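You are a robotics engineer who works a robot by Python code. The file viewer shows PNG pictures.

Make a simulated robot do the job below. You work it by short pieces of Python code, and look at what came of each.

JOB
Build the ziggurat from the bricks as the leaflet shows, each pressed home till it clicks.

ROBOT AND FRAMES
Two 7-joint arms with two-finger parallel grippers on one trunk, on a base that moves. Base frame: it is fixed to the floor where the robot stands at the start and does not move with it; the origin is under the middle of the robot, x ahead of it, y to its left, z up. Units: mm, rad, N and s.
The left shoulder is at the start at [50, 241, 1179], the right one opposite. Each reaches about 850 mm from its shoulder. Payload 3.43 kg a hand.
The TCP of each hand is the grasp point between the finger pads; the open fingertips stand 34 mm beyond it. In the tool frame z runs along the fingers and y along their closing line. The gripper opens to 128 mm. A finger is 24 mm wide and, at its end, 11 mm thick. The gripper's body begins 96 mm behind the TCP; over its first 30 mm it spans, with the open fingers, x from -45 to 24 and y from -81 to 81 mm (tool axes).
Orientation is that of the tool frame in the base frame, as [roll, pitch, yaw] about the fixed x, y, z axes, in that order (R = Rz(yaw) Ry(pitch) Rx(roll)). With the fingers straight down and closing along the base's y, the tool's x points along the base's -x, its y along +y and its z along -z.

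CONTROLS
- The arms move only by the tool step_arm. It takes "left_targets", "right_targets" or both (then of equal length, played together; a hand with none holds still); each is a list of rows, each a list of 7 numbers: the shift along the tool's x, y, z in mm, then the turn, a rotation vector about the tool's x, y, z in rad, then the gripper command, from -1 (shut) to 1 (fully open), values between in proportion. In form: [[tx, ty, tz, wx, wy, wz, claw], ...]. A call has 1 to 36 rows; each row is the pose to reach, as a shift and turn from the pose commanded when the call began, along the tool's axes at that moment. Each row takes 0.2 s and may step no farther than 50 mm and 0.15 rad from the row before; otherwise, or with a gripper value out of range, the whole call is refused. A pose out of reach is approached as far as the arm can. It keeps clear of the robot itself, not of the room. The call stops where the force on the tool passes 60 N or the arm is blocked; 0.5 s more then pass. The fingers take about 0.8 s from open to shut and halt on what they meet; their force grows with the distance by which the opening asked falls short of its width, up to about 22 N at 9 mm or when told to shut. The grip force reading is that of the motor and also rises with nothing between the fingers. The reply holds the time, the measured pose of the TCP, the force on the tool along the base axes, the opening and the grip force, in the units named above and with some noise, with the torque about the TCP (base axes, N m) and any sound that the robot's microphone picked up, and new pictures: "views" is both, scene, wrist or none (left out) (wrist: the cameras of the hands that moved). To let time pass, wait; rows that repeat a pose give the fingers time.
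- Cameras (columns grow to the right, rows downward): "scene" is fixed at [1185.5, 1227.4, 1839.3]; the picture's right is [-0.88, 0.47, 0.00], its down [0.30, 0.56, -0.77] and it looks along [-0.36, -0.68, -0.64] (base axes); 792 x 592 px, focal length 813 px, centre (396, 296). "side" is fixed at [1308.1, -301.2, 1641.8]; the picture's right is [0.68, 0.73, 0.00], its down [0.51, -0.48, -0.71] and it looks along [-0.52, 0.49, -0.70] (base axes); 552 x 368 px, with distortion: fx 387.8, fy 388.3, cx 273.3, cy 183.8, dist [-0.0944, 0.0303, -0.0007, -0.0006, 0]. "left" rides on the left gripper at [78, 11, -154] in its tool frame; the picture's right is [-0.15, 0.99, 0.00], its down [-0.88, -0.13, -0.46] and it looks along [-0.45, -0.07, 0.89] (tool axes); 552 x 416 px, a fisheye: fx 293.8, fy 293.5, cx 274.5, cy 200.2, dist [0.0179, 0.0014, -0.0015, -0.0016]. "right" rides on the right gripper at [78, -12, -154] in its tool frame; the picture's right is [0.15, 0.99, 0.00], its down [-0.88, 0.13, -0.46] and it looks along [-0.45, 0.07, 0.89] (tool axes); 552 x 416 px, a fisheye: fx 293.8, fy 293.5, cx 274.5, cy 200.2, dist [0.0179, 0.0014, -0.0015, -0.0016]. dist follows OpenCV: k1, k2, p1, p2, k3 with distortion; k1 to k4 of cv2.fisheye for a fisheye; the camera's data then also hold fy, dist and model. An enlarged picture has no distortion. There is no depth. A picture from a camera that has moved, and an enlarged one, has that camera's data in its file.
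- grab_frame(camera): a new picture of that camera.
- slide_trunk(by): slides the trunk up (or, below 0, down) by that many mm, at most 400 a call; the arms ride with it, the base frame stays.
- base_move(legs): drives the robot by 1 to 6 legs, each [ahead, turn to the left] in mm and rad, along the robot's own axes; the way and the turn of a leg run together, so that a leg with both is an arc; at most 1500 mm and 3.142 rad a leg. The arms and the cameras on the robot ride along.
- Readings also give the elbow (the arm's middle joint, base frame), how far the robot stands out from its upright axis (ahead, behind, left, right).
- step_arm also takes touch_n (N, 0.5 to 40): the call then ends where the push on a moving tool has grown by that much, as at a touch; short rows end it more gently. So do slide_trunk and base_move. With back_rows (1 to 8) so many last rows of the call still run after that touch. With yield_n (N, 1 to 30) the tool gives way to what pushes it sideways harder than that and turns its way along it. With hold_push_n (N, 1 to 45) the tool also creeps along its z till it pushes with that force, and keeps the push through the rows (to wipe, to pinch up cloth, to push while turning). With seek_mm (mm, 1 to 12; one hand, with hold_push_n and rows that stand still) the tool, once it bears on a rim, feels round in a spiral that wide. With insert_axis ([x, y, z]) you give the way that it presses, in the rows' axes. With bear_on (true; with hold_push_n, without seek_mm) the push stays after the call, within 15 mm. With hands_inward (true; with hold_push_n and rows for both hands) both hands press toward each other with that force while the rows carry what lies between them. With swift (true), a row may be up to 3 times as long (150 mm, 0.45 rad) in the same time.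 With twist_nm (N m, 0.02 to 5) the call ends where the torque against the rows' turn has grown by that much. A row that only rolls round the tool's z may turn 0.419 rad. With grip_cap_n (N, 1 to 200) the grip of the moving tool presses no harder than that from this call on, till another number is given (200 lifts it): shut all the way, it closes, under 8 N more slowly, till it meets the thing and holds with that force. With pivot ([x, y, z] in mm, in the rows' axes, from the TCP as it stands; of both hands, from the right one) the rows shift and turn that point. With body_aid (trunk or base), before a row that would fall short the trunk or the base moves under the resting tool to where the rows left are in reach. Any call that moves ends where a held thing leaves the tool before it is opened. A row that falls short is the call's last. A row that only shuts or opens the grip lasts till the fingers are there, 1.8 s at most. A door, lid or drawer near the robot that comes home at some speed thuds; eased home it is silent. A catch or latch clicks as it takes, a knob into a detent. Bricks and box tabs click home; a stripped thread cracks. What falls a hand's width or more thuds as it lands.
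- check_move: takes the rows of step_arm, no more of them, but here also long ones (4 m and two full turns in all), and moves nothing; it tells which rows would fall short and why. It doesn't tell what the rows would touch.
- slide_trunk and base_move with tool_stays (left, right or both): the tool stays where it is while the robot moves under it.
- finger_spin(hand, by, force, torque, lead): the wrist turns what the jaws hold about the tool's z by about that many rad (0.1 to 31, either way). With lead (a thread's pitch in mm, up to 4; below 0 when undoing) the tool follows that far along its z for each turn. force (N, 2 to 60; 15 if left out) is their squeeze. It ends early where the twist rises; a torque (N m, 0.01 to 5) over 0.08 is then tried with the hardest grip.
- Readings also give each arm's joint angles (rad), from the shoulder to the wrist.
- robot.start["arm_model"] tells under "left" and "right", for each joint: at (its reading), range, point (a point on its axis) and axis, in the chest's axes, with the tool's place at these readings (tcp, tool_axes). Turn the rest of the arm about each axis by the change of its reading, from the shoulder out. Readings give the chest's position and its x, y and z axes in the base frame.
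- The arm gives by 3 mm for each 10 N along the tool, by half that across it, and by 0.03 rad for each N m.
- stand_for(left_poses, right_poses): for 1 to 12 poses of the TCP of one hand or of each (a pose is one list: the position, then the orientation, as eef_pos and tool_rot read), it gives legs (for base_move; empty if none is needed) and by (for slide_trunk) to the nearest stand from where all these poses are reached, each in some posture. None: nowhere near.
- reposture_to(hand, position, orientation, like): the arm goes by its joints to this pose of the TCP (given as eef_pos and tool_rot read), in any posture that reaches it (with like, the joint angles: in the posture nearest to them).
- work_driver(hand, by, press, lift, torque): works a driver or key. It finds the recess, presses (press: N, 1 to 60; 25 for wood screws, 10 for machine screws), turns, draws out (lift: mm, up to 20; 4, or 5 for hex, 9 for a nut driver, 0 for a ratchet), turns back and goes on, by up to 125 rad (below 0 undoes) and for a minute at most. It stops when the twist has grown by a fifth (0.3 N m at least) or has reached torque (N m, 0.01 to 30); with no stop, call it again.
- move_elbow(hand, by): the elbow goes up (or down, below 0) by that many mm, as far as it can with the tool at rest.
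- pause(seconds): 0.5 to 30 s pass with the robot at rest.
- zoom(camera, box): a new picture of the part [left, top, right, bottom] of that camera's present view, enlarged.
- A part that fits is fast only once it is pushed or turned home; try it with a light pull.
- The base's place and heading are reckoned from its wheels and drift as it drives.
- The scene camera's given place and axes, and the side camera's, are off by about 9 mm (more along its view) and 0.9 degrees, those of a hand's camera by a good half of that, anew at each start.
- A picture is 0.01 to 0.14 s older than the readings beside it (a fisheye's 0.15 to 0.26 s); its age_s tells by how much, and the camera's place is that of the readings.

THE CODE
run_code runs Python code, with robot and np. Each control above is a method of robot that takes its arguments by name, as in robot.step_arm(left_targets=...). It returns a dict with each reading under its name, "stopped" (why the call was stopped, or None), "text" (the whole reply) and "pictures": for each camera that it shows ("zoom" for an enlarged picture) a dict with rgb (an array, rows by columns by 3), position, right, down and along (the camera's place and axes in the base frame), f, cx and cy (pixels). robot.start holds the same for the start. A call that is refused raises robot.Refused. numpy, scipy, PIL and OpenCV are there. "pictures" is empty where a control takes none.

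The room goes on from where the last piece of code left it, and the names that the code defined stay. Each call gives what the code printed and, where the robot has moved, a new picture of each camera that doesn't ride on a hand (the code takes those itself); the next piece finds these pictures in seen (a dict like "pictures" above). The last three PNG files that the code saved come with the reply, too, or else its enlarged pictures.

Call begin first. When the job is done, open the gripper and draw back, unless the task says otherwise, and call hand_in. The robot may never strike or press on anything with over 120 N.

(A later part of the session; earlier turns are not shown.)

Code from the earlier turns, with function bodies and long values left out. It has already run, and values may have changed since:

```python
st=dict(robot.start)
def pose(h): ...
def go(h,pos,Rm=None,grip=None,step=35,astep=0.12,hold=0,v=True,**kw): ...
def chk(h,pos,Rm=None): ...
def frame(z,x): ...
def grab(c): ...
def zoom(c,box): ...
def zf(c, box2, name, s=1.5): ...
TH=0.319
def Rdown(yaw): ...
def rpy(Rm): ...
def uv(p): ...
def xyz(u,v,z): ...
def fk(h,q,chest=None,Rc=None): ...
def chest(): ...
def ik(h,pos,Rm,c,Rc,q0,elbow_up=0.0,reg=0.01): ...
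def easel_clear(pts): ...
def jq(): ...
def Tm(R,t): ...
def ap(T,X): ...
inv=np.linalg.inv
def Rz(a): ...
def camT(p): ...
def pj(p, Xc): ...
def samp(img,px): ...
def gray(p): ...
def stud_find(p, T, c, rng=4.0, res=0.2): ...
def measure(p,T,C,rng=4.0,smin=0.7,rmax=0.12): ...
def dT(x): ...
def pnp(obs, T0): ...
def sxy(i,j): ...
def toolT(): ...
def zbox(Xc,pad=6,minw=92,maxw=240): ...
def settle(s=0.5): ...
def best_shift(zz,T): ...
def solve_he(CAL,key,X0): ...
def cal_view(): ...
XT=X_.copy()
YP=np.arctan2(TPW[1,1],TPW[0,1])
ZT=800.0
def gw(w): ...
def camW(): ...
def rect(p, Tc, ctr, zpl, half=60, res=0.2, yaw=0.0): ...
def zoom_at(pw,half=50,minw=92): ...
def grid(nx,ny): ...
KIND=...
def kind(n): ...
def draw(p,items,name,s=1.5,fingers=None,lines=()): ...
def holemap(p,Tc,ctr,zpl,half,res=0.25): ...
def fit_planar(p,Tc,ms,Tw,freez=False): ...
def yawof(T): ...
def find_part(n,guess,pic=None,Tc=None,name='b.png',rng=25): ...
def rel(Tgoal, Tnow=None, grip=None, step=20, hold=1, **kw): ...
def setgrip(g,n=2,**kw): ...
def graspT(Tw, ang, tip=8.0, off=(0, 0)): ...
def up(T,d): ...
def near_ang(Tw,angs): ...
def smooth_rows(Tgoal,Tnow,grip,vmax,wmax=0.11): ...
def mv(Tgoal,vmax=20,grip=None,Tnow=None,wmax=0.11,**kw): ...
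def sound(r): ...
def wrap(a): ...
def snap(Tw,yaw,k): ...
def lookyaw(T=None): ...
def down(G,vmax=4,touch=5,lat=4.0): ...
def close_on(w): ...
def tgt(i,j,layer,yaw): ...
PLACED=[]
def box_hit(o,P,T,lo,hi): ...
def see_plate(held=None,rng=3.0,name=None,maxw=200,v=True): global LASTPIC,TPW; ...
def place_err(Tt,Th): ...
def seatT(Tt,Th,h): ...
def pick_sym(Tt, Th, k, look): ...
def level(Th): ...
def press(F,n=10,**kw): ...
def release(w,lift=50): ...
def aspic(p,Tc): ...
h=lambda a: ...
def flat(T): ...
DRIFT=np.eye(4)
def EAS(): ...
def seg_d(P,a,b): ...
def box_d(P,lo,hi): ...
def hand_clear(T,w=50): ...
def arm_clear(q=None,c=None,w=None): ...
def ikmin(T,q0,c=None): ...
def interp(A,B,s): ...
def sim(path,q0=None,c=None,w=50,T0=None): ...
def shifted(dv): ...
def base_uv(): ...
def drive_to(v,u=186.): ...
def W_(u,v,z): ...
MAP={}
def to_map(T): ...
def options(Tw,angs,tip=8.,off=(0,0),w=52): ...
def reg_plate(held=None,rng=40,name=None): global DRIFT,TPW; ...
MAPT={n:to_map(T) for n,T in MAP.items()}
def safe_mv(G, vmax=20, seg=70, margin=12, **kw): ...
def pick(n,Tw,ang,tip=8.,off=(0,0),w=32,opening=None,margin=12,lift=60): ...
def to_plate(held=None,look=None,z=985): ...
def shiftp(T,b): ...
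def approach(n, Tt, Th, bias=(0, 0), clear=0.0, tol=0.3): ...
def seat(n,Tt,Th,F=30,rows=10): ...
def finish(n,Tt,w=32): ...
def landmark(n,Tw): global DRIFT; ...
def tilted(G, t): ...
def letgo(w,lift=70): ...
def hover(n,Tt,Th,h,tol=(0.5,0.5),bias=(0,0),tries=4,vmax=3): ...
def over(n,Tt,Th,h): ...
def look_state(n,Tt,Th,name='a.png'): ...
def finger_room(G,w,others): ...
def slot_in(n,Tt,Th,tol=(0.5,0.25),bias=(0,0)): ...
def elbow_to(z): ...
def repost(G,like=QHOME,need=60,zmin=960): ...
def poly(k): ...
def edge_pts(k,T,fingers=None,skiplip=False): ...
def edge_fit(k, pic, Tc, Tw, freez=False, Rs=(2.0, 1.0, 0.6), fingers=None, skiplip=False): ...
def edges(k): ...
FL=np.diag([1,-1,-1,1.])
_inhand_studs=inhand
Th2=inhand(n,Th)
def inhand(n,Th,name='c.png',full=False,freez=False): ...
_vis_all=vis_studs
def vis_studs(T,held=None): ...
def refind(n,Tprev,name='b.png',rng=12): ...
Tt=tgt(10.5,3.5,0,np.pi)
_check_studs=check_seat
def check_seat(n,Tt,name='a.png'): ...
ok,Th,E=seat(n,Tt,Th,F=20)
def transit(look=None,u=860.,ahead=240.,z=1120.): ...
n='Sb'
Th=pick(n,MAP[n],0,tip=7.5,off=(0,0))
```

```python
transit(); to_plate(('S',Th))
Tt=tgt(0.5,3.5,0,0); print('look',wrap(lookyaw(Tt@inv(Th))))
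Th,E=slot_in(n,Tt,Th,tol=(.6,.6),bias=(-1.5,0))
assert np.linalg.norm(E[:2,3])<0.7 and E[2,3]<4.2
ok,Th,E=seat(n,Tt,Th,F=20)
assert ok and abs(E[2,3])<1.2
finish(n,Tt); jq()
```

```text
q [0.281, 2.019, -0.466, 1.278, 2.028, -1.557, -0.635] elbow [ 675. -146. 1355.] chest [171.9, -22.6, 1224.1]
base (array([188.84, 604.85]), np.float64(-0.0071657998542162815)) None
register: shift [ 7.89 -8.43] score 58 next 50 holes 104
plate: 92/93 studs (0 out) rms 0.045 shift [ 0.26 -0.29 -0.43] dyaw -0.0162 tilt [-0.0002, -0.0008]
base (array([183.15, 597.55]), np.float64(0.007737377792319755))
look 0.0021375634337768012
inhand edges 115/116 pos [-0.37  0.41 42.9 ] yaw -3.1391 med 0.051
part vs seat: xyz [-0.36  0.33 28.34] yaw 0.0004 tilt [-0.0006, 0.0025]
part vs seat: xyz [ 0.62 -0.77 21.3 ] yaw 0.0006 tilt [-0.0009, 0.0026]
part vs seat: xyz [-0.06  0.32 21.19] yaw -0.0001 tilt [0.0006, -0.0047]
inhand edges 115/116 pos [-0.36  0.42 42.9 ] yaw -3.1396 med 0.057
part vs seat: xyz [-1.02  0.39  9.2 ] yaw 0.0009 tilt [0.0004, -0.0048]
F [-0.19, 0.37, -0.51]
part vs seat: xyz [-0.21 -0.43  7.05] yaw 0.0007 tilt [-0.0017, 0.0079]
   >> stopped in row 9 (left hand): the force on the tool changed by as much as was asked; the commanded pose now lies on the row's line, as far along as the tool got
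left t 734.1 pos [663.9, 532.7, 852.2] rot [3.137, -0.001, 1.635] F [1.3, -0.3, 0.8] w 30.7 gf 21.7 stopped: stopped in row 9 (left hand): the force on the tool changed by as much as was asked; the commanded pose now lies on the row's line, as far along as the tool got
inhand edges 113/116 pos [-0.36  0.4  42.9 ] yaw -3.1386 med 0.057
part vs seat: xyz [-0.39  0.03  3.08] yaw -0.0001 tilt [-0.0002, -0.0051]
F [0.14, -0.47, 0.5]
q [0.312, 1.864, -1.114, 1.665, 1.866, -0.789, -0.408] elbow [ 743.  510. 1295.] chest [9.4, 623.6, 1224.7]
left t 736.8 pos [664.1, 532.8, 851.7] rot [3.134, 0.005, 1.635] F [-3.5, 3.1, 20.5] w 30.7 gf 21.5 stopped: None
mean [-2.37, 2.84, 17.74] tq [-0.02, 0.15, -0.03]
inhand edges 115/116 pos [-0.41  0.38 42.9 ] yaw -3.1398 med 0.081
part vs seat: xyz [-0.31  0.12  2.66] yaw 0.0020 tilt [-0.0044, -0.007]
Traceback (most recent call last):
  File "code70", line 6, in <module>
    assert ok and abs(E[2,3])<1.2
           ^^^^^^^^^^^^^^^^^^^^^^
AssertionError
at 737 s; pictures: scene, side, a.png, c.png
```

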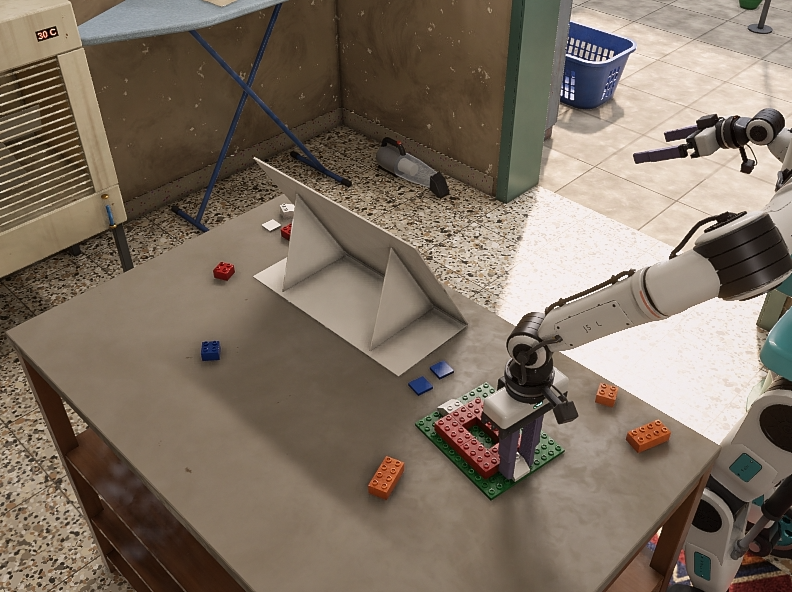

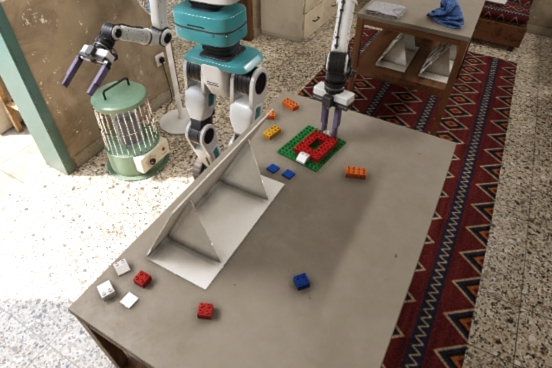

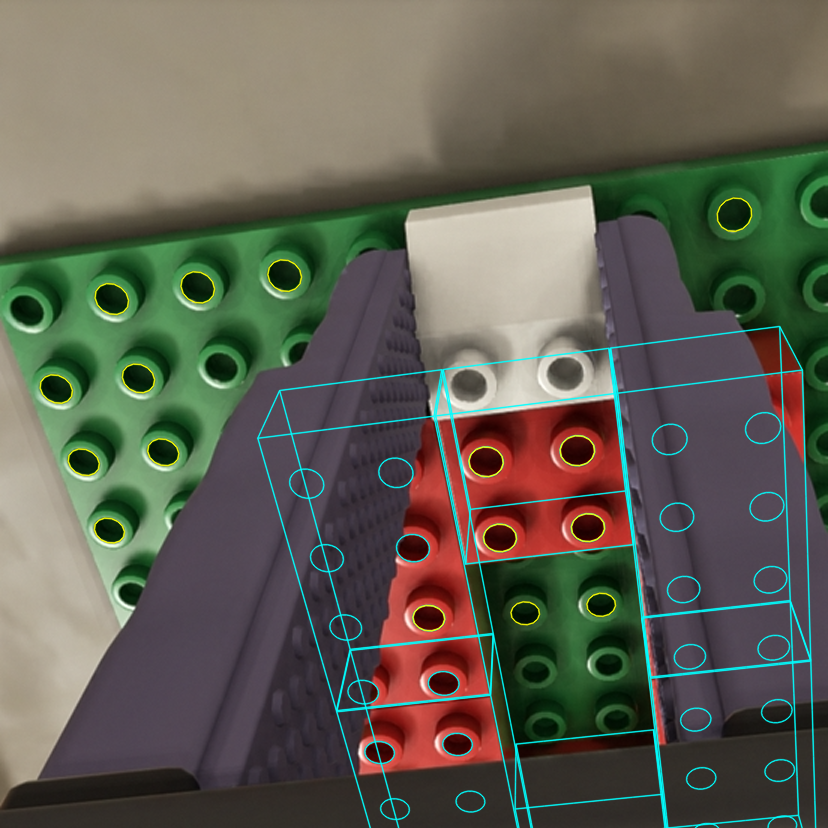

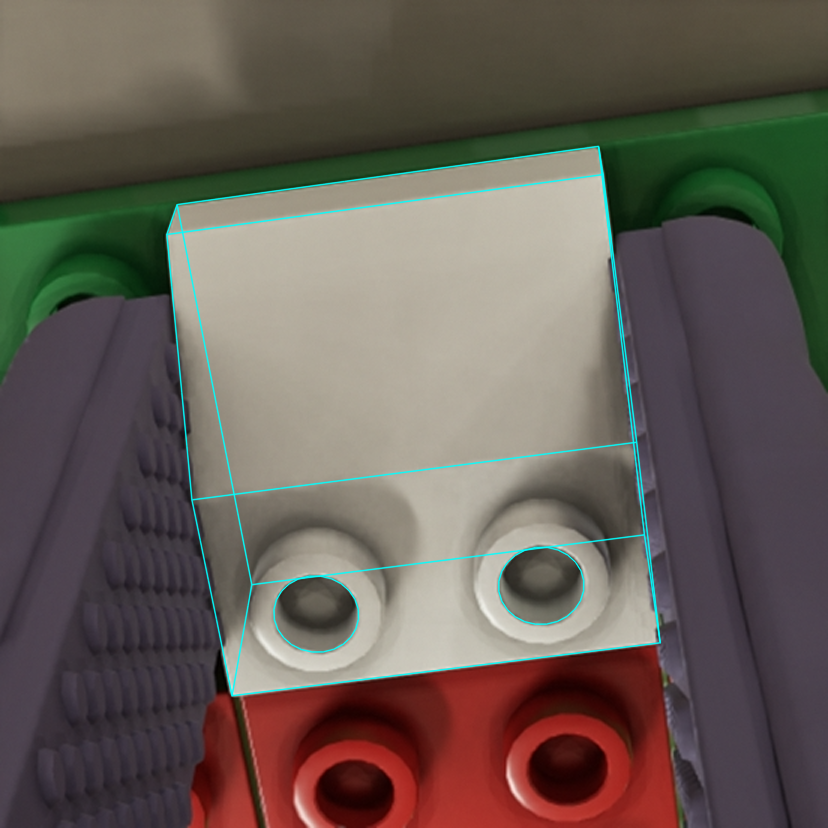

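```python
ok,Th,E=seat(n,Tt,Th,F=25)
assert ok and abs(E[2,3])<1.5
finish(n,Tt); jq()
```

```text
>> heard: click
left t 739.5 pos [663.9, 530.8, 846.5] rot [3.137, 0.003, 1.637] F [-4.7, 2.3, 23.6] w 30.7 gf 21.9 stopped: None
mean [-3.8, 1.97, 21.79] tq [0.01, 0.17, -0.01]
inhand edges 115/116 pos [-0.69  0.17 42.9 ] yaw -3.1383 med 0.124
part vs seat: xyz [ 1.13 -0.21 -2.72] yaw 0.0004 tilt [-0.0037, -0.0065]
Traceback (most recent call last):
  File "code71", line 2, in <module>
    assert ok and abs(E[2,3])<1.5
           ^^^^^^^^^^^^^^^^^^^^^^
AssertionError
at 740 s; pictures: scene, side, c.png
```

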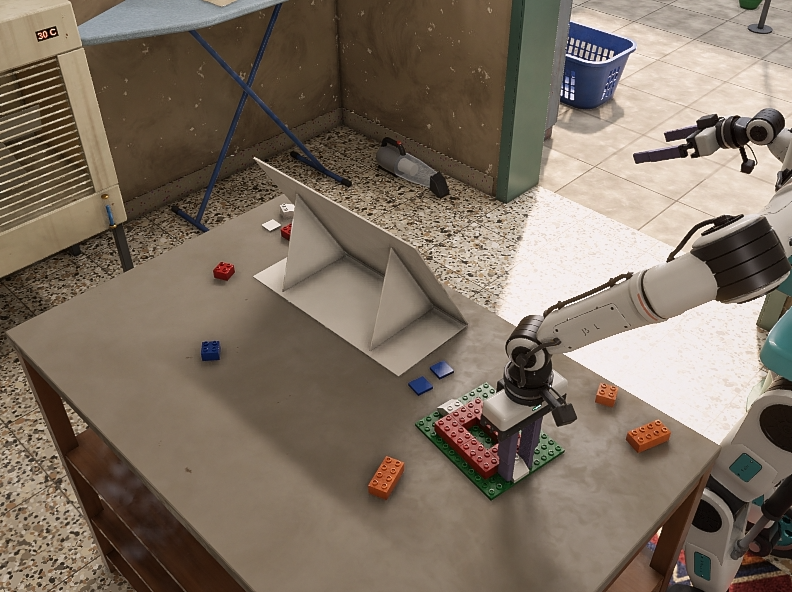

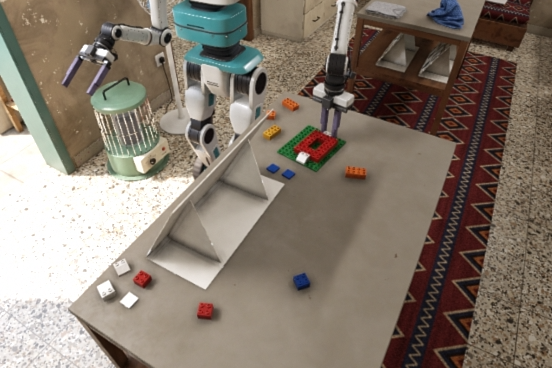

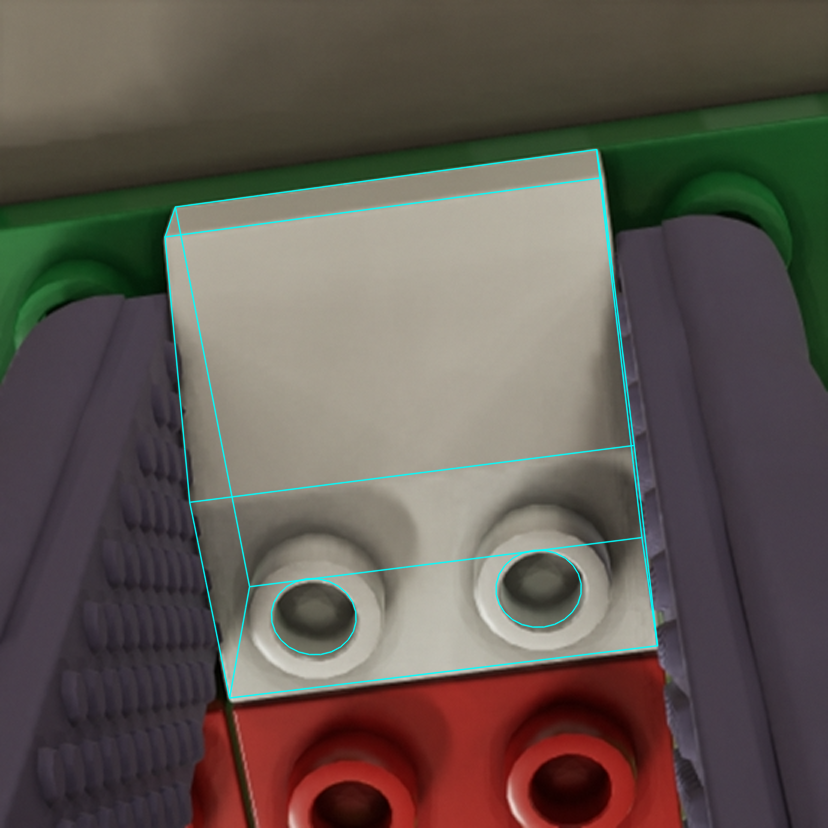

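```python
finish(n,Tt)
transit(); setgrip(gw(100),4); drive_to(-150); settle(); jq(); print(arm_clear())
MAP['R4c']=find_part('R4c',(DRIFT@MAPT['R4c'])[:3,3],name=None); landmark('R4c',MAP['R4c'])
safe_mv(Tm(Rdown(TH-np.pi/2),W_(760,-500,1135)),25)
safe_mv(Tm(Rdown(TH-np.pi/2),W_(600,-510,1100)),25); settle(); jq(); print(arm_clear())
n='SL'; MAP[n]=find_part(n,(DRIFT@MAPT[n])[:3,3],name=None); MAP[n]=refind(n,MAP[n]); landmark(n,MAP[n])
options(MAP[n],[0,np.pi])
```

```text
unloaded [-2.19, 0.19, 5.55]
left t 746.9 pos [663.9, 530.8, 846.7] rot [3.135, 0.003, 1.635] F [0.1, -0.4, -0.1] w 41.2 gf 0.0 stopped: None
plate: 40/40 studs (0 out) rms 0.037 shift [-0.88  1.25 -0.25] dyaw -0.0010 tilt [0.0016, -0.0028]
seat Sb edges 116/116 offset [ 0.42 -0.   -0.66] yaw -0.0005 med 0.035
q [0.22, 2.072, -0.499, 1.269, 2.112, -1.51, -0.684] elbow [ 714.  508. 1364.] chest [10.0, 625.3, 1224.9]
base (array([ 189.46, -153.92]), np.float64(0.0007373777923200819)) None
q [0.223, 2.073, -0.503, 1.271, 2.112, -1.51, -0.684] elbow [ 661. -233. 1365.] chest [187.2, -101.0, 1225.8]
{'upper': 206, 'fore': 240, 'fing': 101, 'body': 168, 'cam': 227, 'wrist': 223}
R4c studs 4 / 4 pos [ 838.43 -204.51  800.  ] uv [ 731.99 -457.14] yaw 0.623 rms 0.013 | free z 799.59 0.01
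drift by R4c [ 2.08 -4.31]
q [-0.052, 2.288, -0.058, 1.958, 2.225, -1.225, 0.356] elbow [ 611. -273. 1425.] chest [187.7, -100.8, 1225.8]
{'upper': 245, 'fore': 265, 'fing': 146, 'body': 182, 'cam': 185, 'wrist': 227}
SL studs 2 / 2 pos [ 613.22 -332.14  800.  ] uv [ 478.12 -507.7 ] yaw -0.1932 rms 0.005 | free z 799.68 0.0
SL edges 90/105 pos [ 613.27 -332.29  800.  ] yaw -0.1928 med 0.032
drift by SL [ 0.47 -2.28]
ang 0.00 look -0.51 [-0.91  2.51 -0.08  2.12  1.58 -0.3   2.14] 0.2 {'upper': 237, 'fore': 142, 'fing': 75, 'body': 65, 'cam': 126, 'wrist': 114} [ 548. -448. 1364.]
ang 3.14 look 2.63 [-0.97  2.04  0.26  2.12  1.39 -0.79 -1.08] 0.1 {'upper': 156, 'fore': 103, 'fing': 75, 'body': 65, 'cam': 139, 'wrist': 114} [ 644. -378. 1292.]
at 769 s; pictures: scene, side, a.png, b.png
```

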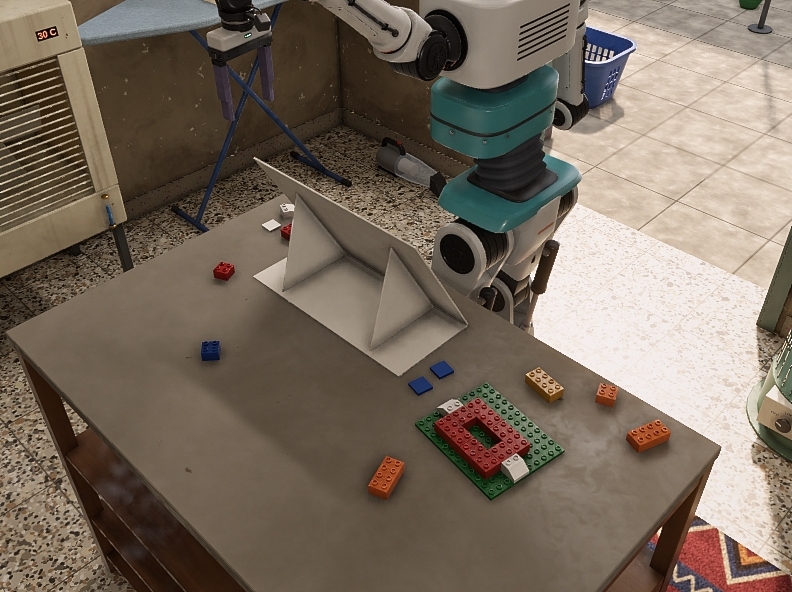

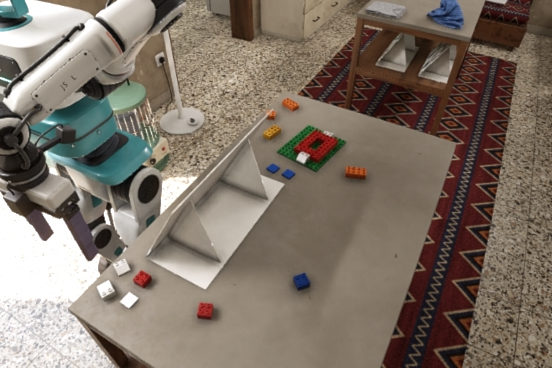

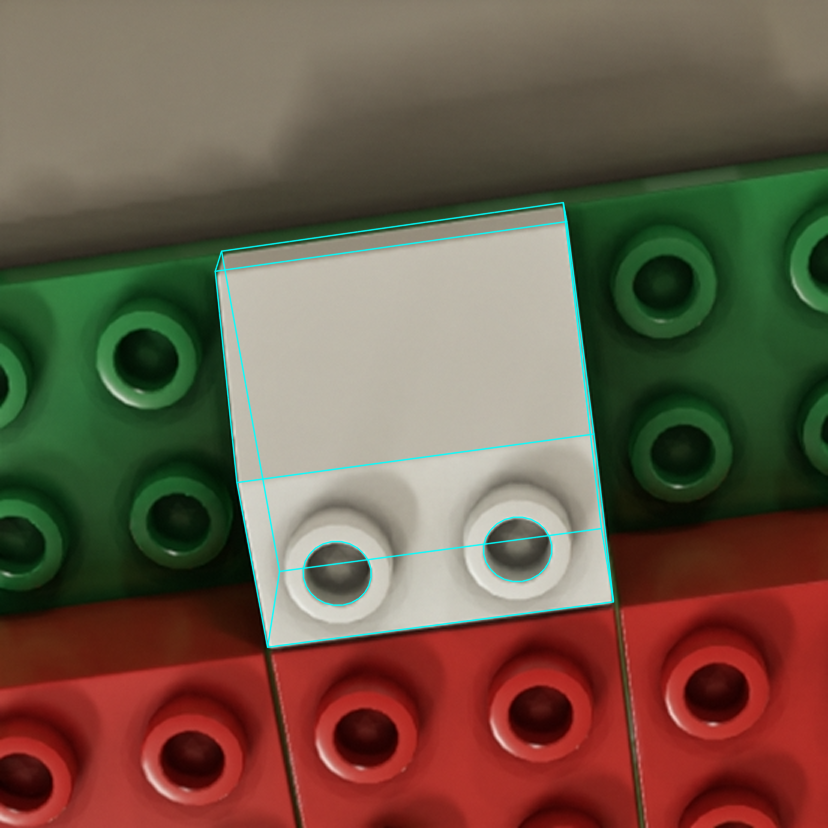

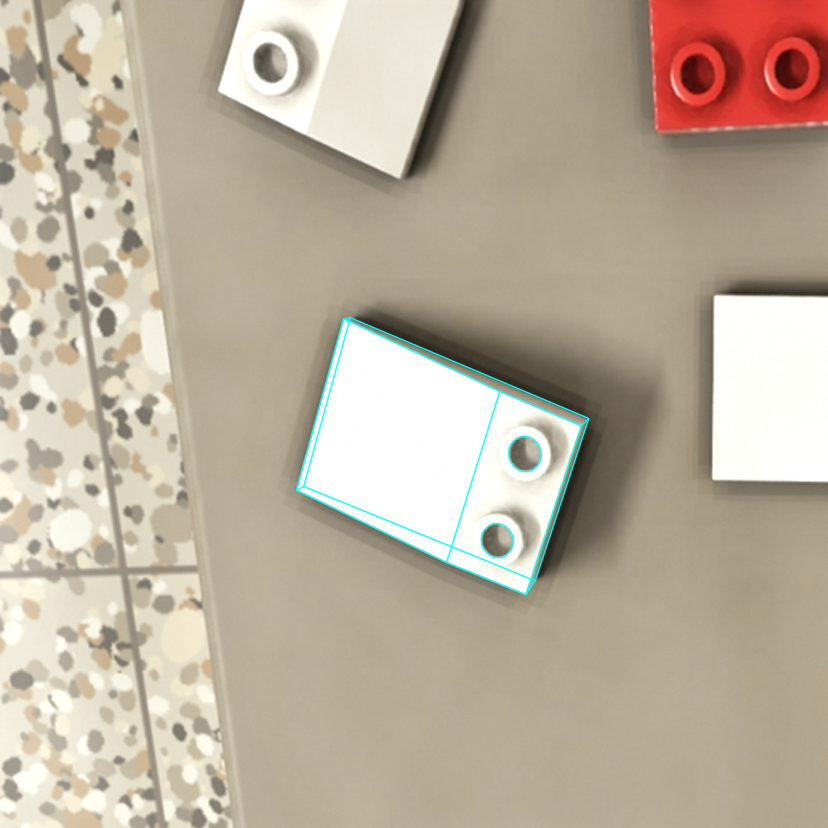

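```python
MAP['Sc']=find_part('Sc',(DRIFT@MAPT['Sc'])[:3,3],name=None)
MAPT['TW']=Tm(Rz(TH),xyz(614.9,-461.7,ZT))
fr=finger_room(graspT(MAP[n],np.pi,off=(1,0)),48,{'Sc':MAP['Sc'],'TW':DRIFT@MAPT['TW']}); print(fr); assert min(fr.values())>6
Th=pick(n,MAP[n],np.pi,tip=8.5,off=(1,0),opening=48)
transit(); to_plate(('SL',Th),look=YP+np.pi+yawof(DRIFT))
Tt=tgt(5.5,8,0,np.pi/2); print('look',wrap(lookyaw(Tt@inv(Th))))
Th,E=slot_in(n,Tt,Th,tol=(.6,.6),bias=(0,-1.5))
```

```text
Sc studs 2 / 2 pos [ 589.35 -268.6   800.  ] uv [ 475.37 -439.88] yaw 2.8965 rms 0.002 | free z 799.86 0.0
{'Sc': np.float64(11.3), 'TW': np.float64(26.7)}
{'upper': 164, 'fore': 123, 'fing': 87, 'body': 84, 'cam': 152, 'wrist': 136}
SL edges 129/144 pos [ 612.6  -331.77  800.  ] yaw -0.1949 med 0.054
SL edges 133/144 pos [ 613.59 -331.97  800.  ] yaw -0.1937 med 0.069
SL edges 134/144 pos [ 612.77 -331.85  800.  ] yaw -0.1940 med 0.058
before closing [-0.66 -0.25 43.3 ] {'upper': 156, 'fore': 104, 'fing': 76, 'body': 66, 'cam': 139, 'wrist': 115}
q [-0.962, 2.039, 0.258, 2.121, 1.396, -0.798, -1.096] elbow [ 646. -377. 1293.] chest [187.7, -100.8, 1226.2]
left t 790.7 pos [613.4, -332.6, 843.3] rot [3.14, -0.004, -0.192] F [-0.3, -1.0, 0.1] w 31.0 gf 21.8 stopped: None
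inhand edges 128/144 pos [-0.74  0.64 43.3 ] yaw -0.0006 med 0.114
q [0.363, 1.972, -0.457, 1.29, 1.944, -1.607, -0.613] elbow [ 670. -224. 1336.] chest [186.6, -100.5, 1223.8]
base (array([184.34, 609.87]), np.float64(-0.011262622207679929)) None
register: shift [-1.68 -3.92] score 49 next 31 holes 105
plate: 94/96 studs (0 out) rms 0.045 shift [ 0.05  0.17 -0.11] dyaw -0.0207 tilt [0.0003, -0.0019]
base (array([181.81, 596.33]), np.float64(0.00864768818033168))
look -1.5713984462561328
inhand edges 134/144 pos [-0.72  0.61 43.3 ] yaw 0.0005 med 0.066
part vs seat: xyz [ 0.6   0.17 27.81] yaw -0.0062 tilt [-0.0036, -0.0006]
part vs seat: xyz [-0.05 -0.82 27.94] yaw -0.0063 tilt [-0.0039, -0.0002]
part vs seat: xyz [ 0.35 -0.12 27.91] yaw 0.0025 tilt [0.0017, 0.0068]
part vs seat: xyz [-0.7   0.23 21.81] yaw 0.0025 tilt [0.0034, -0.0059]
part vs seat: xyz [ 0.31 -0.32 21.73] yaw 0.0023 tilt [-0.0034, -0.0005]
inhand edges 134/144 pos [-0.69  0.6  43.3 ] yaw 0.0009 med 0.069
part vs seat: xyz [-2.    0.44  8.6 ] yaw -0.0065 tilt [0.0041, -0.0056]
F [0.14, 0.15, 0.01]
part vs seat: xyz [ 0.21 -0.07  7.16] yaw 0.0019 tilt [0.0017, 0.0065]
   >> stopped in row 8 (left hand): the force on the tool changed by as much as was asked; the commanded pose now lies on the row's line, as far along as the tool got
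left t 834.9 pos [598.4, 445.8, 852.4] rot [3.141, -0.002, 0.044] F [-0.2, 0.2, 1.1] w 31.0 gf 22.0 stopped: stopped in row 8 (left hand): the force on the tool changed by as much as was asked; the commanded pose now lies on the row's line, as far along as the tool got
inhand edges 119/144 pos [-0.65  0.58 43.3 ] yaw 0.0019 med 0.069
part vs seat: xyz [-0.05 -0.08  3.23] yaw 0.0005 tilt [-0.0038, 0.0001]
F [-0.16, 0.06, 0.11]
q [0.436, 1.681, -0.974, 1.798, 1.548, -1.028, -1.583] elbow [ 755.  492. 1244.] chest [14.7, 635.4, 1223.5]
at 835 s; pictures: scene, side, b.png, a.png, c.png
```

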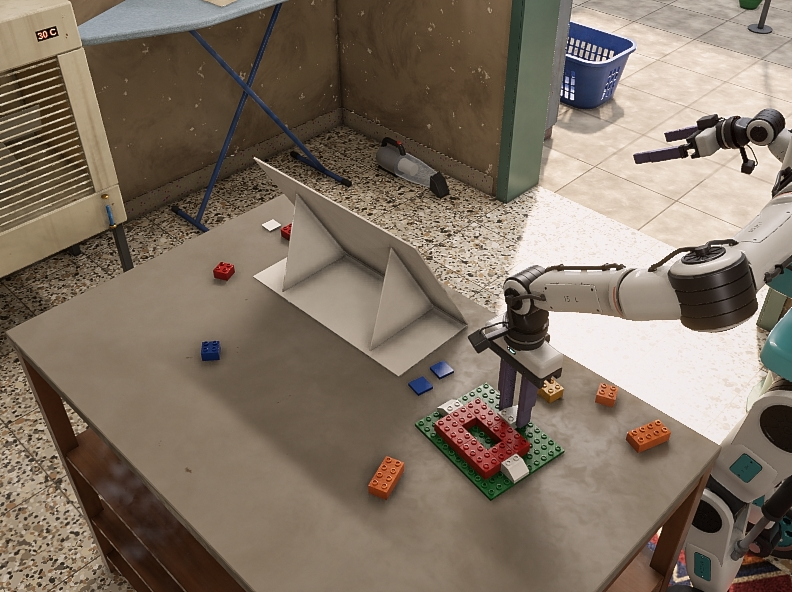

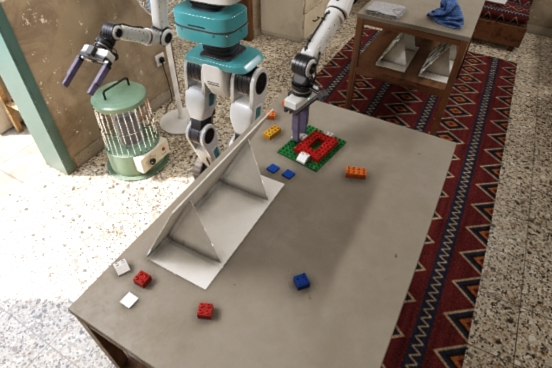

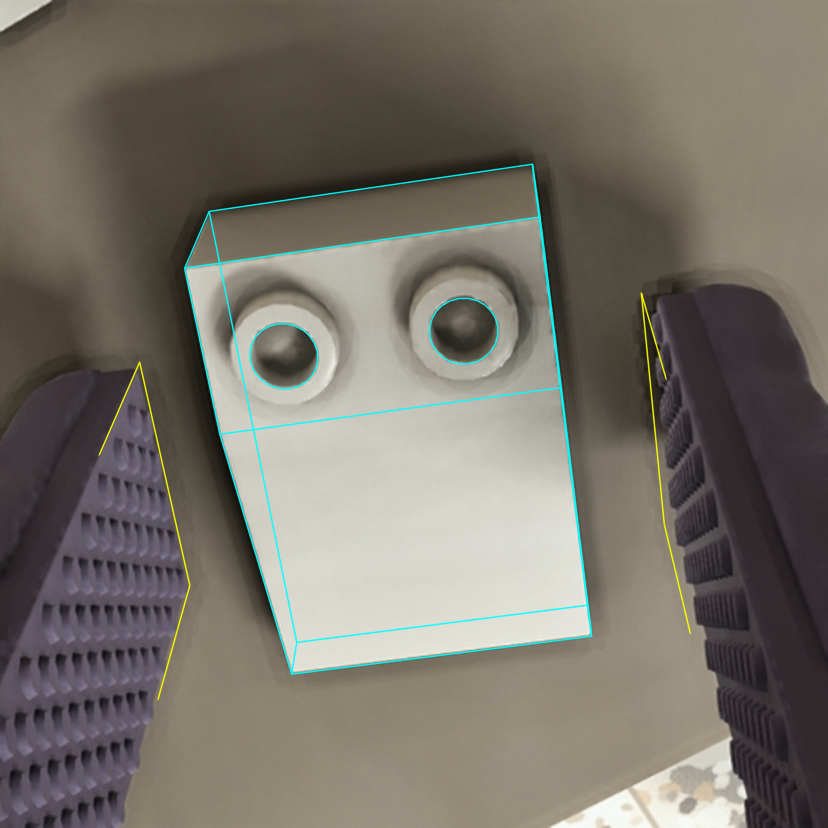

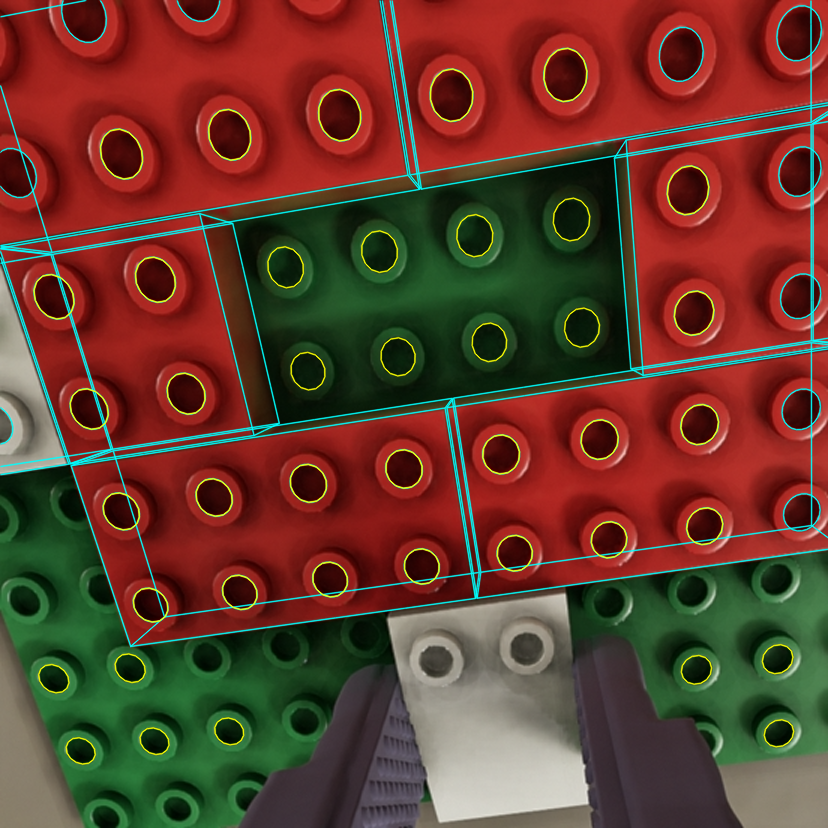

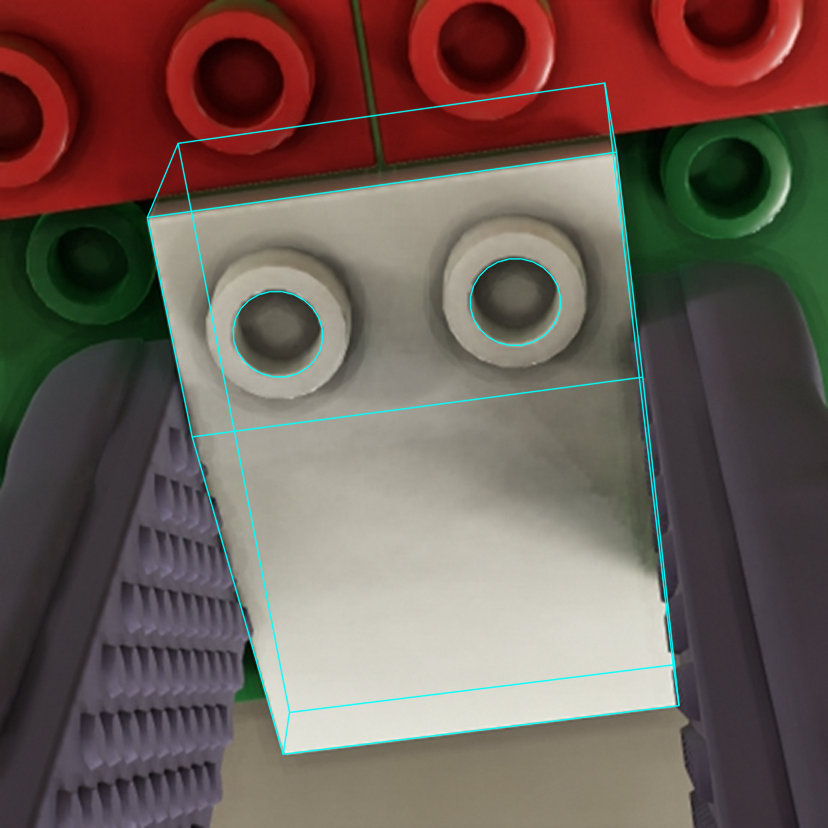

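```python
def seat(n,Tt,Th,F=30,rows=10):
    k=kind(n); r=press(F,rows); ok='click' in r['text']
    r=settle(); see_plate((k,Th),rng=2.5,v=False); Th=inhand(n,Th,full=False,freez=True); E=place_err(Tt,Th)
    return ok,Th,E
ok,Th,E=seat(n,Tt,Th,F=25)
assert ok and abs(E[2,3])<2
finish(n,Tt); jq()
```

```text
>> heard: click
left t 837.6 pos [598.0, 447.1, 848.8] rot [3.141, -0.005, 0.044] F [-1.6, 4.8, 24.0] w 31.0 gf 22.4 stopped: None
mean [-2.03, 3.52, 19.75] tq [0.17, 0.07, 0.0]
inhand edges 116/144 pos [-0.79  0.53 42.43] yaw 0.0033 med 0.086
part vs seat: xyz [-0.09 -0.05 -0.15] yaw -0.0002 tilt [-0.0083, -0.0005]
unloaded [-1.44, 0.85, 5.16]
left t 843.9 pos [599.3, 446.4, 847.1] rot [-3.14, -0.004, 0.044] F [0.0, 0.1, 0.2] w 41.0 gf 0.0 stopped: None
plate: 67/78 studs (0 out) rms 0.048 shift [ 0.79 -0.25 -0.07] dyaw 0.0004 tilt [0.0014, -0.0002]
seat SL edges 93/129 offset [-0.14  0.02 -0.41] yaw 0.0015 med 0.029
q [0.471, 1.761, -0.923, 1.854, 1.616, -1.1, -1.595] elbow [ 751.  500. 1265.] chest [14.5, 635.8, 1223.7]
at 849 s; pictures: scene, side, c.png, a.png
```

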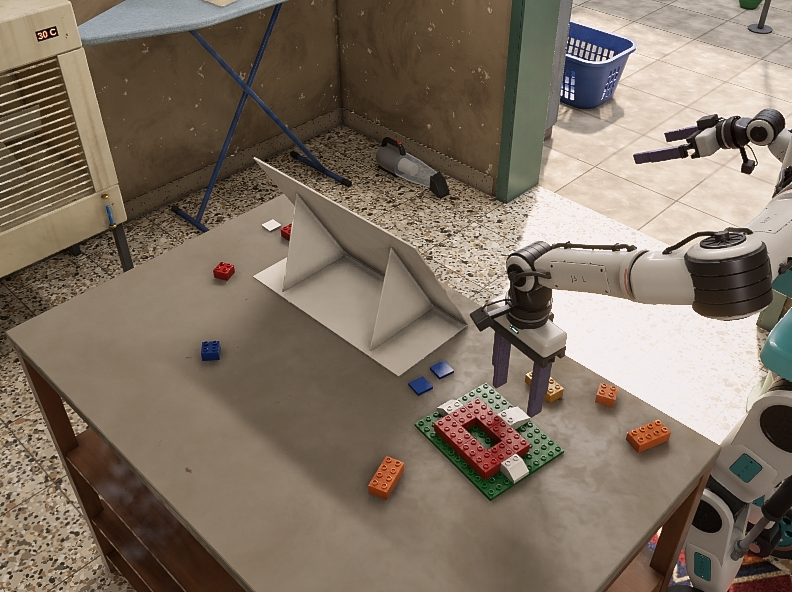

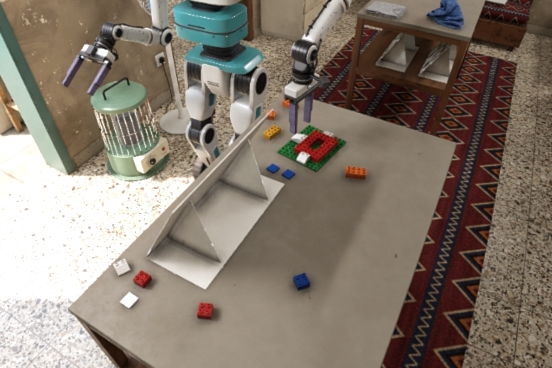

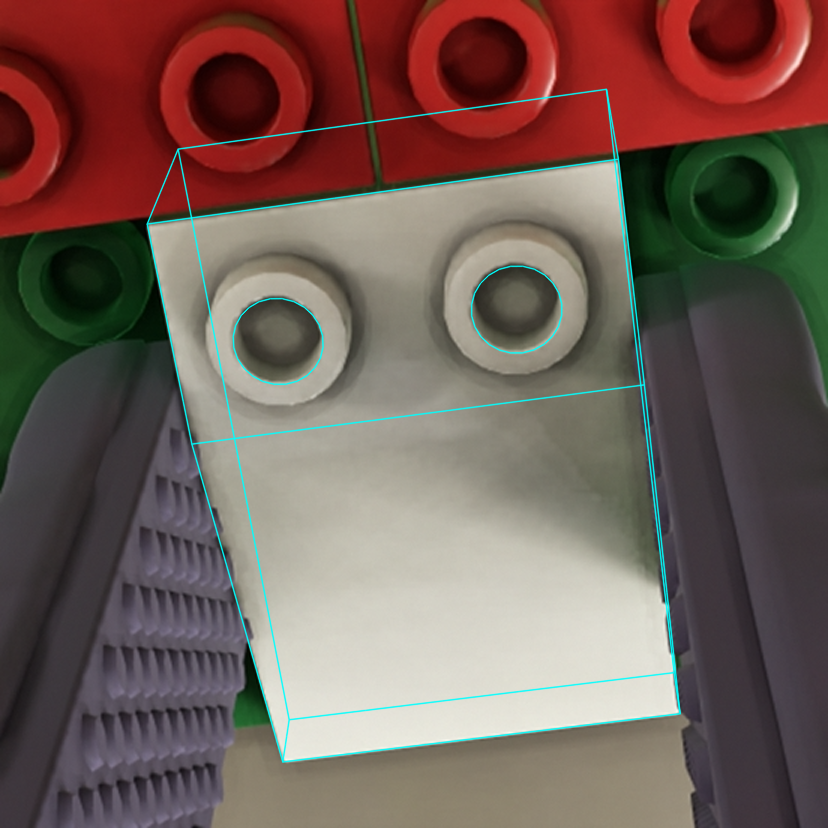

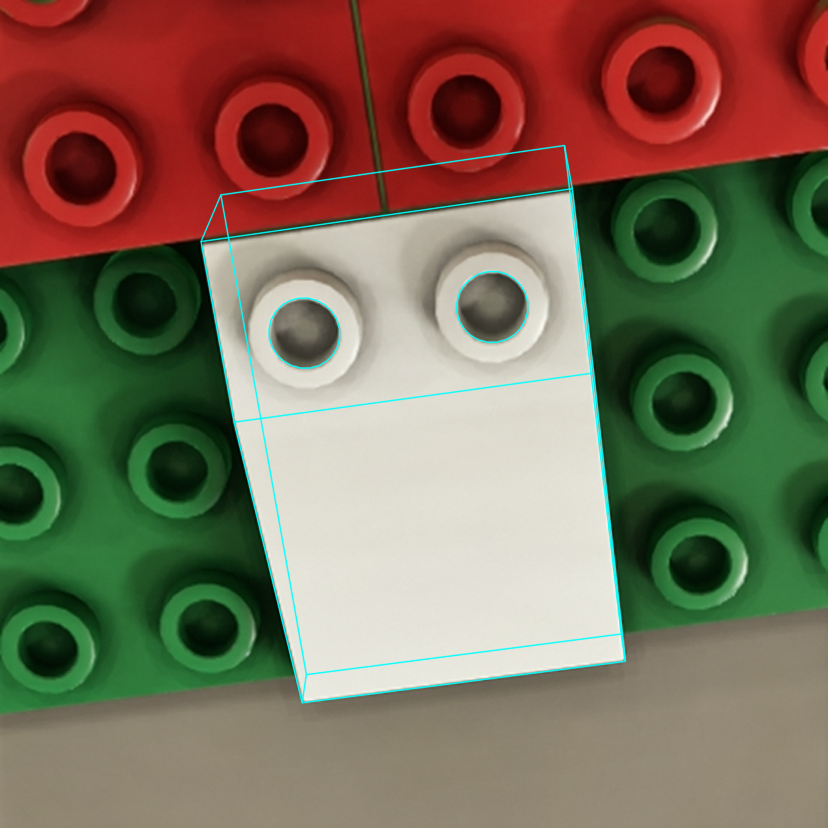

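```python
def to_corner(v=-110):
    transit(); setgrip(gw(100),4); drive_to(v); settle(); jq(); print(arm_clear())
    MAP['R4c']=find_part('R4c',(DRIFT@MAPT['R4c'])[:3,3],name=None); landmark('R4c',MAP['R4c'])
    safe_mv(Tm(Rdown(TH-np.pi/2+yawof(DRIFT)),W_(760,-470,1135)),25)
    safe_mv(Tm(Rdown(TH-np.pi/2+yawof(DRIFT)),W_(590,-460,1100)),25); settle(); jq(); print(arm_clear())
to_corner()
n='Sc'; MAP[n]=find_part(n,(DRIFT@MAPT[n])[:3,3],name=None); MAP[n]=refind(n,MAP[n]); landmark(n,MAP[n])
MAP['R4d']=find_part('R4d',(DRIFT@MAPT['R4d'])[:3,3],name=None)
options(MAP[n],[0,np.pi]); print(finger_room(graspT(MAP[n],0),48,{'R4d':MAP['R4d']}))
```

```text
q [0.295, 2.011, -0.466, 1.271, 2.016, -1.569, -0.639] elbow [ 729.  514. 1350.] chest [14.5, 635.8, 1223.4]
base (array([ 186.07, -109.14]), np.float64(-0.00035231181966821623)) None
q [0.293, 2.011, -0.463, 1.269, 2.016, -1.571, -0.639] elbow [ 662. -193. 1347.] chest [167.7, -56.9, 1224.5]
{'upper': 193, 'fore': 224, 'fing': 82, 'body': 161, 'cam': 221, 'wrist': 212}
R4c studs 4 / 4 pos [ 824.8  -214.88  800.  ] uv [ 715.8  -462.71] yaw 0.5976 rms 0.012 | free z 799.44 0.006
drift by R4c [ 0.54 -6.72]
q [-0.035, 2.218, 0.002, 2.0, 2.159, -1.286, 0.358] elbow [ 619. -237. 1407.] chest [167.7, -57.0, 1224.4]
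{'upper': 235, 'fore': 254, 'fing': 110, 'body': 159, 'cam': 180, 'wrist': 209}
Sc studs 2 / 2 pos [ 575.25 -271.45  800.  ] uv [ 461.09 -438.17] yaw 2.8712 rms 0.019 | free z 798.66 0.0
Sc edges 92/92 pos [ 575.32 -271.54  800.  ] yaw 2.8742 med 0.036
drift by Sc [ 1.86 -0.31]
R4d studs 4 / 4 pos [ 643.5  -258.09  800.  ] uv [ 530.09 -446.88] yaw -1.3714 rms 0.023 | free z 798.89 0.004
ang 0.00 look 2.56 [-0.95  1.92  0.25  2.22  1.27 -0.88 -1.08] 0.3 {'upper': 113, 'fore': 87, 'fing': 16, 'body': 40, 'cam': 87, 'wrist': 84} [ 652. -314. 1274.]
ang 3.14 look -0.59 [-0.88  2.49 -0.11  2.22  1.29 -0.32  2.36] 0.3 {'upper': 235, 'fore': 117, 'fing': 16, 'body': 27, 'cam': 109, 'wrist': 84} [ 543. -403. 1365.]
{'R4d': np.float64(28.9)}
at 869 s; pictures: scene, side, b.png
```

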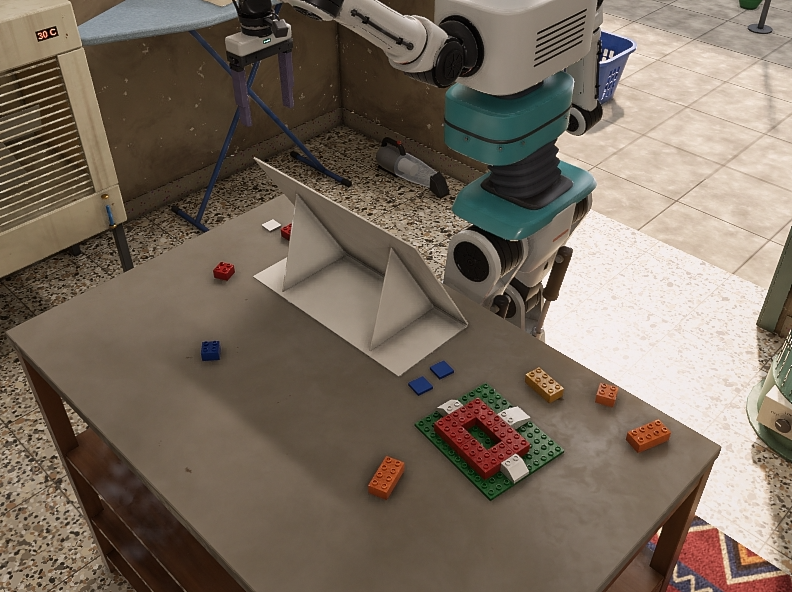

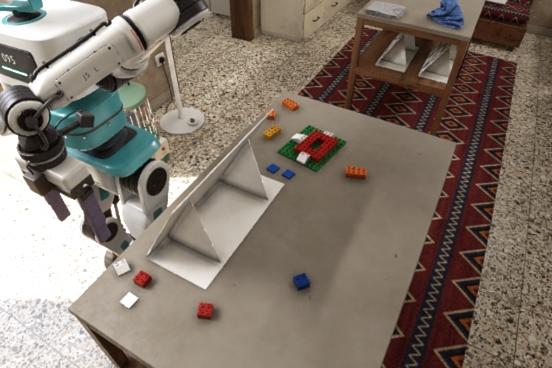

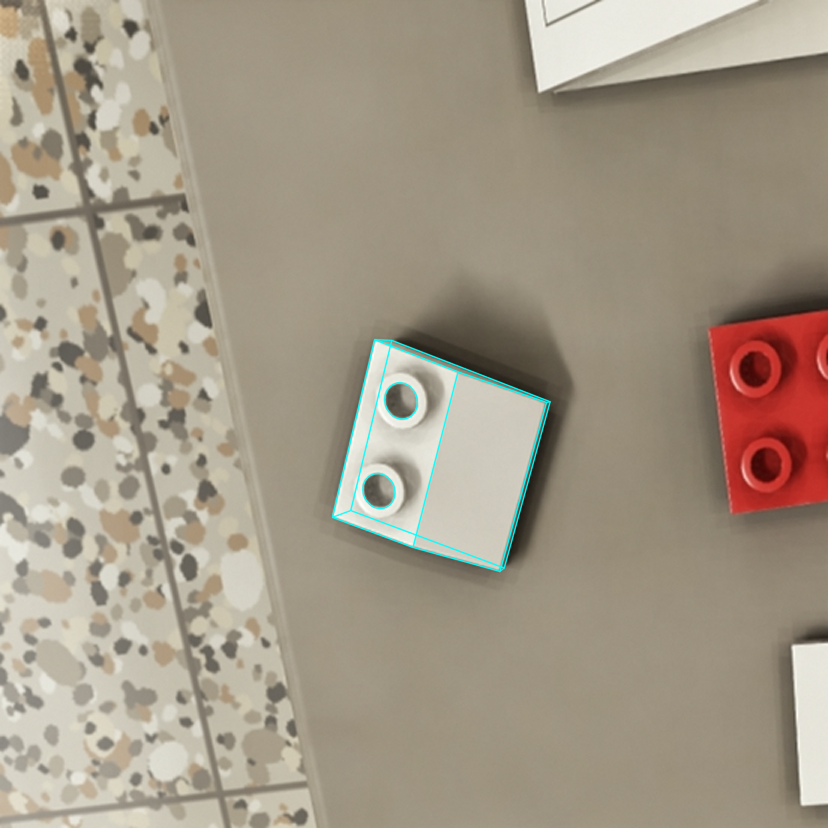

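```python
Th=pick(n,MAP[n],0,tip=8,off=(0.5,0),opening=46)
safe_mv(Tm(toolT()[:3,:3],W_(540,-440,1000)),15)
safe_mv(Tm(toolT()[:3,:3],W_(600,-470,1120)),20)
transit(); to_plate(('S',Th),look=YP+yawof(DRIFT))
Tt=tgt(5.5,5.5,1,np.pi/2); print('look',wrap(lookyaw(Tt@inv(Th))))
def top_in(n,Tt,Th,h0=40):
    Th=over(n,Tt,Th,h0); hover(n,Tt,Th,14,tol=(1,1),vmax=5); hover(n,Tt,Th,6.5,tol=(.5,.5))
    r=mv(seatT(Tt,Th,1),1.2,touch_n=5); Th,E=look_state(n,Tt,Th); jq(); return Th,E
Th,E=top_in(n,Tt,Th)
```

```text
{'upper': 134, 'fore': 108, 'fing': 39, 'body': 71, 'cam': 102, 'wrist': 113}
Sc edges 116/116 pos [ 574.71 -271.71  800.  ] yaw 2.8708 med 0.056
Sc edges 116/116 pos [ 573.99 -272.83  800.  ] yaw 2.8709 med 0.058
Sc edges 116/116 pos [ 573.53 -271.16  800.  ] yaw 2.8711 med 0.042
before closing [ 0.37  0.28 43.1 ] {'upper': 142, 'fore': 90, 'fing': 19, 'body': 43, 'cam': 89, 'wrist': 87}
q [-0.955, 1.948, 0.253, 2.218, 1.279, -0.867, -1.07] elbow [ 649. -319. 1279.] chest [167.0, -57.6, 1225.4]
left t 891.5 pos [573.3, -271.1, 843.1] rot [-3.135, 0.003, -0.268] F [0.4, 0.5, 0.4] w 30.5 gf 22.1 stopped: None
inhand edges 115/116 pos [ 0.25  0.48 43.1 ] yaw -3.1364 med 0.074
q [0.456, 1.927, -0.476, 1.286, 1.88, -1.663, -0.604] elbow [ 671. -187. 1321.] chest [166.8, -57.7, 1224.7]
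base (array([184.74, 594.7 ]), np.float64(-0.01635231181966823)) None
register: shift [-2.08 -7.65] score 48 next 28 holes 101
plate: 87/89 studs (0 out) rms 0.039 shift [ 0.52 -0.02 -0.97] dyaw -0.0222 tilt [0.0017, -0.0005]
base (array([184.46, 582.55]), np.float64(0.005427546374800585))
look 1.5759872444432368
inhand edges 116/116 pos [ 0.31  0.34 43.1 ] yaw -3.1381 med 0.105
part vs seat: xyz [ 0.07 -0.42 14.27] yaw -0.0030 tilt [-0.001, 0.0058]
part vs seat: xyz [0.78 0.79 6.73] yaw 0.0036 tilt [0.0025, -0.0039]
part vs seat: xyz [ 0.12 -0.11  6.71] yaw 0.0036 tilt [0.0026, -0.0041]
inhand edges 116/116 pos [ 0.32  0.36 43.1 ] yaw -3.1382 med 0.122
part vs seat: xyz [ 0.87 -0.19  1.95] yaw -0.0022 tilt [-0.0025, 0.0008]
F [0.07, -0.13, 2.25]
q [0.243, 1.719, -0.787, 1.676, 1.676, -1.021, 1.393] elbow [ 754.  474. 1263.] chest [15.4, 632.3, 1226.6]
at 930 s; pictures: scene, side, b.png, a.png, c.png
```

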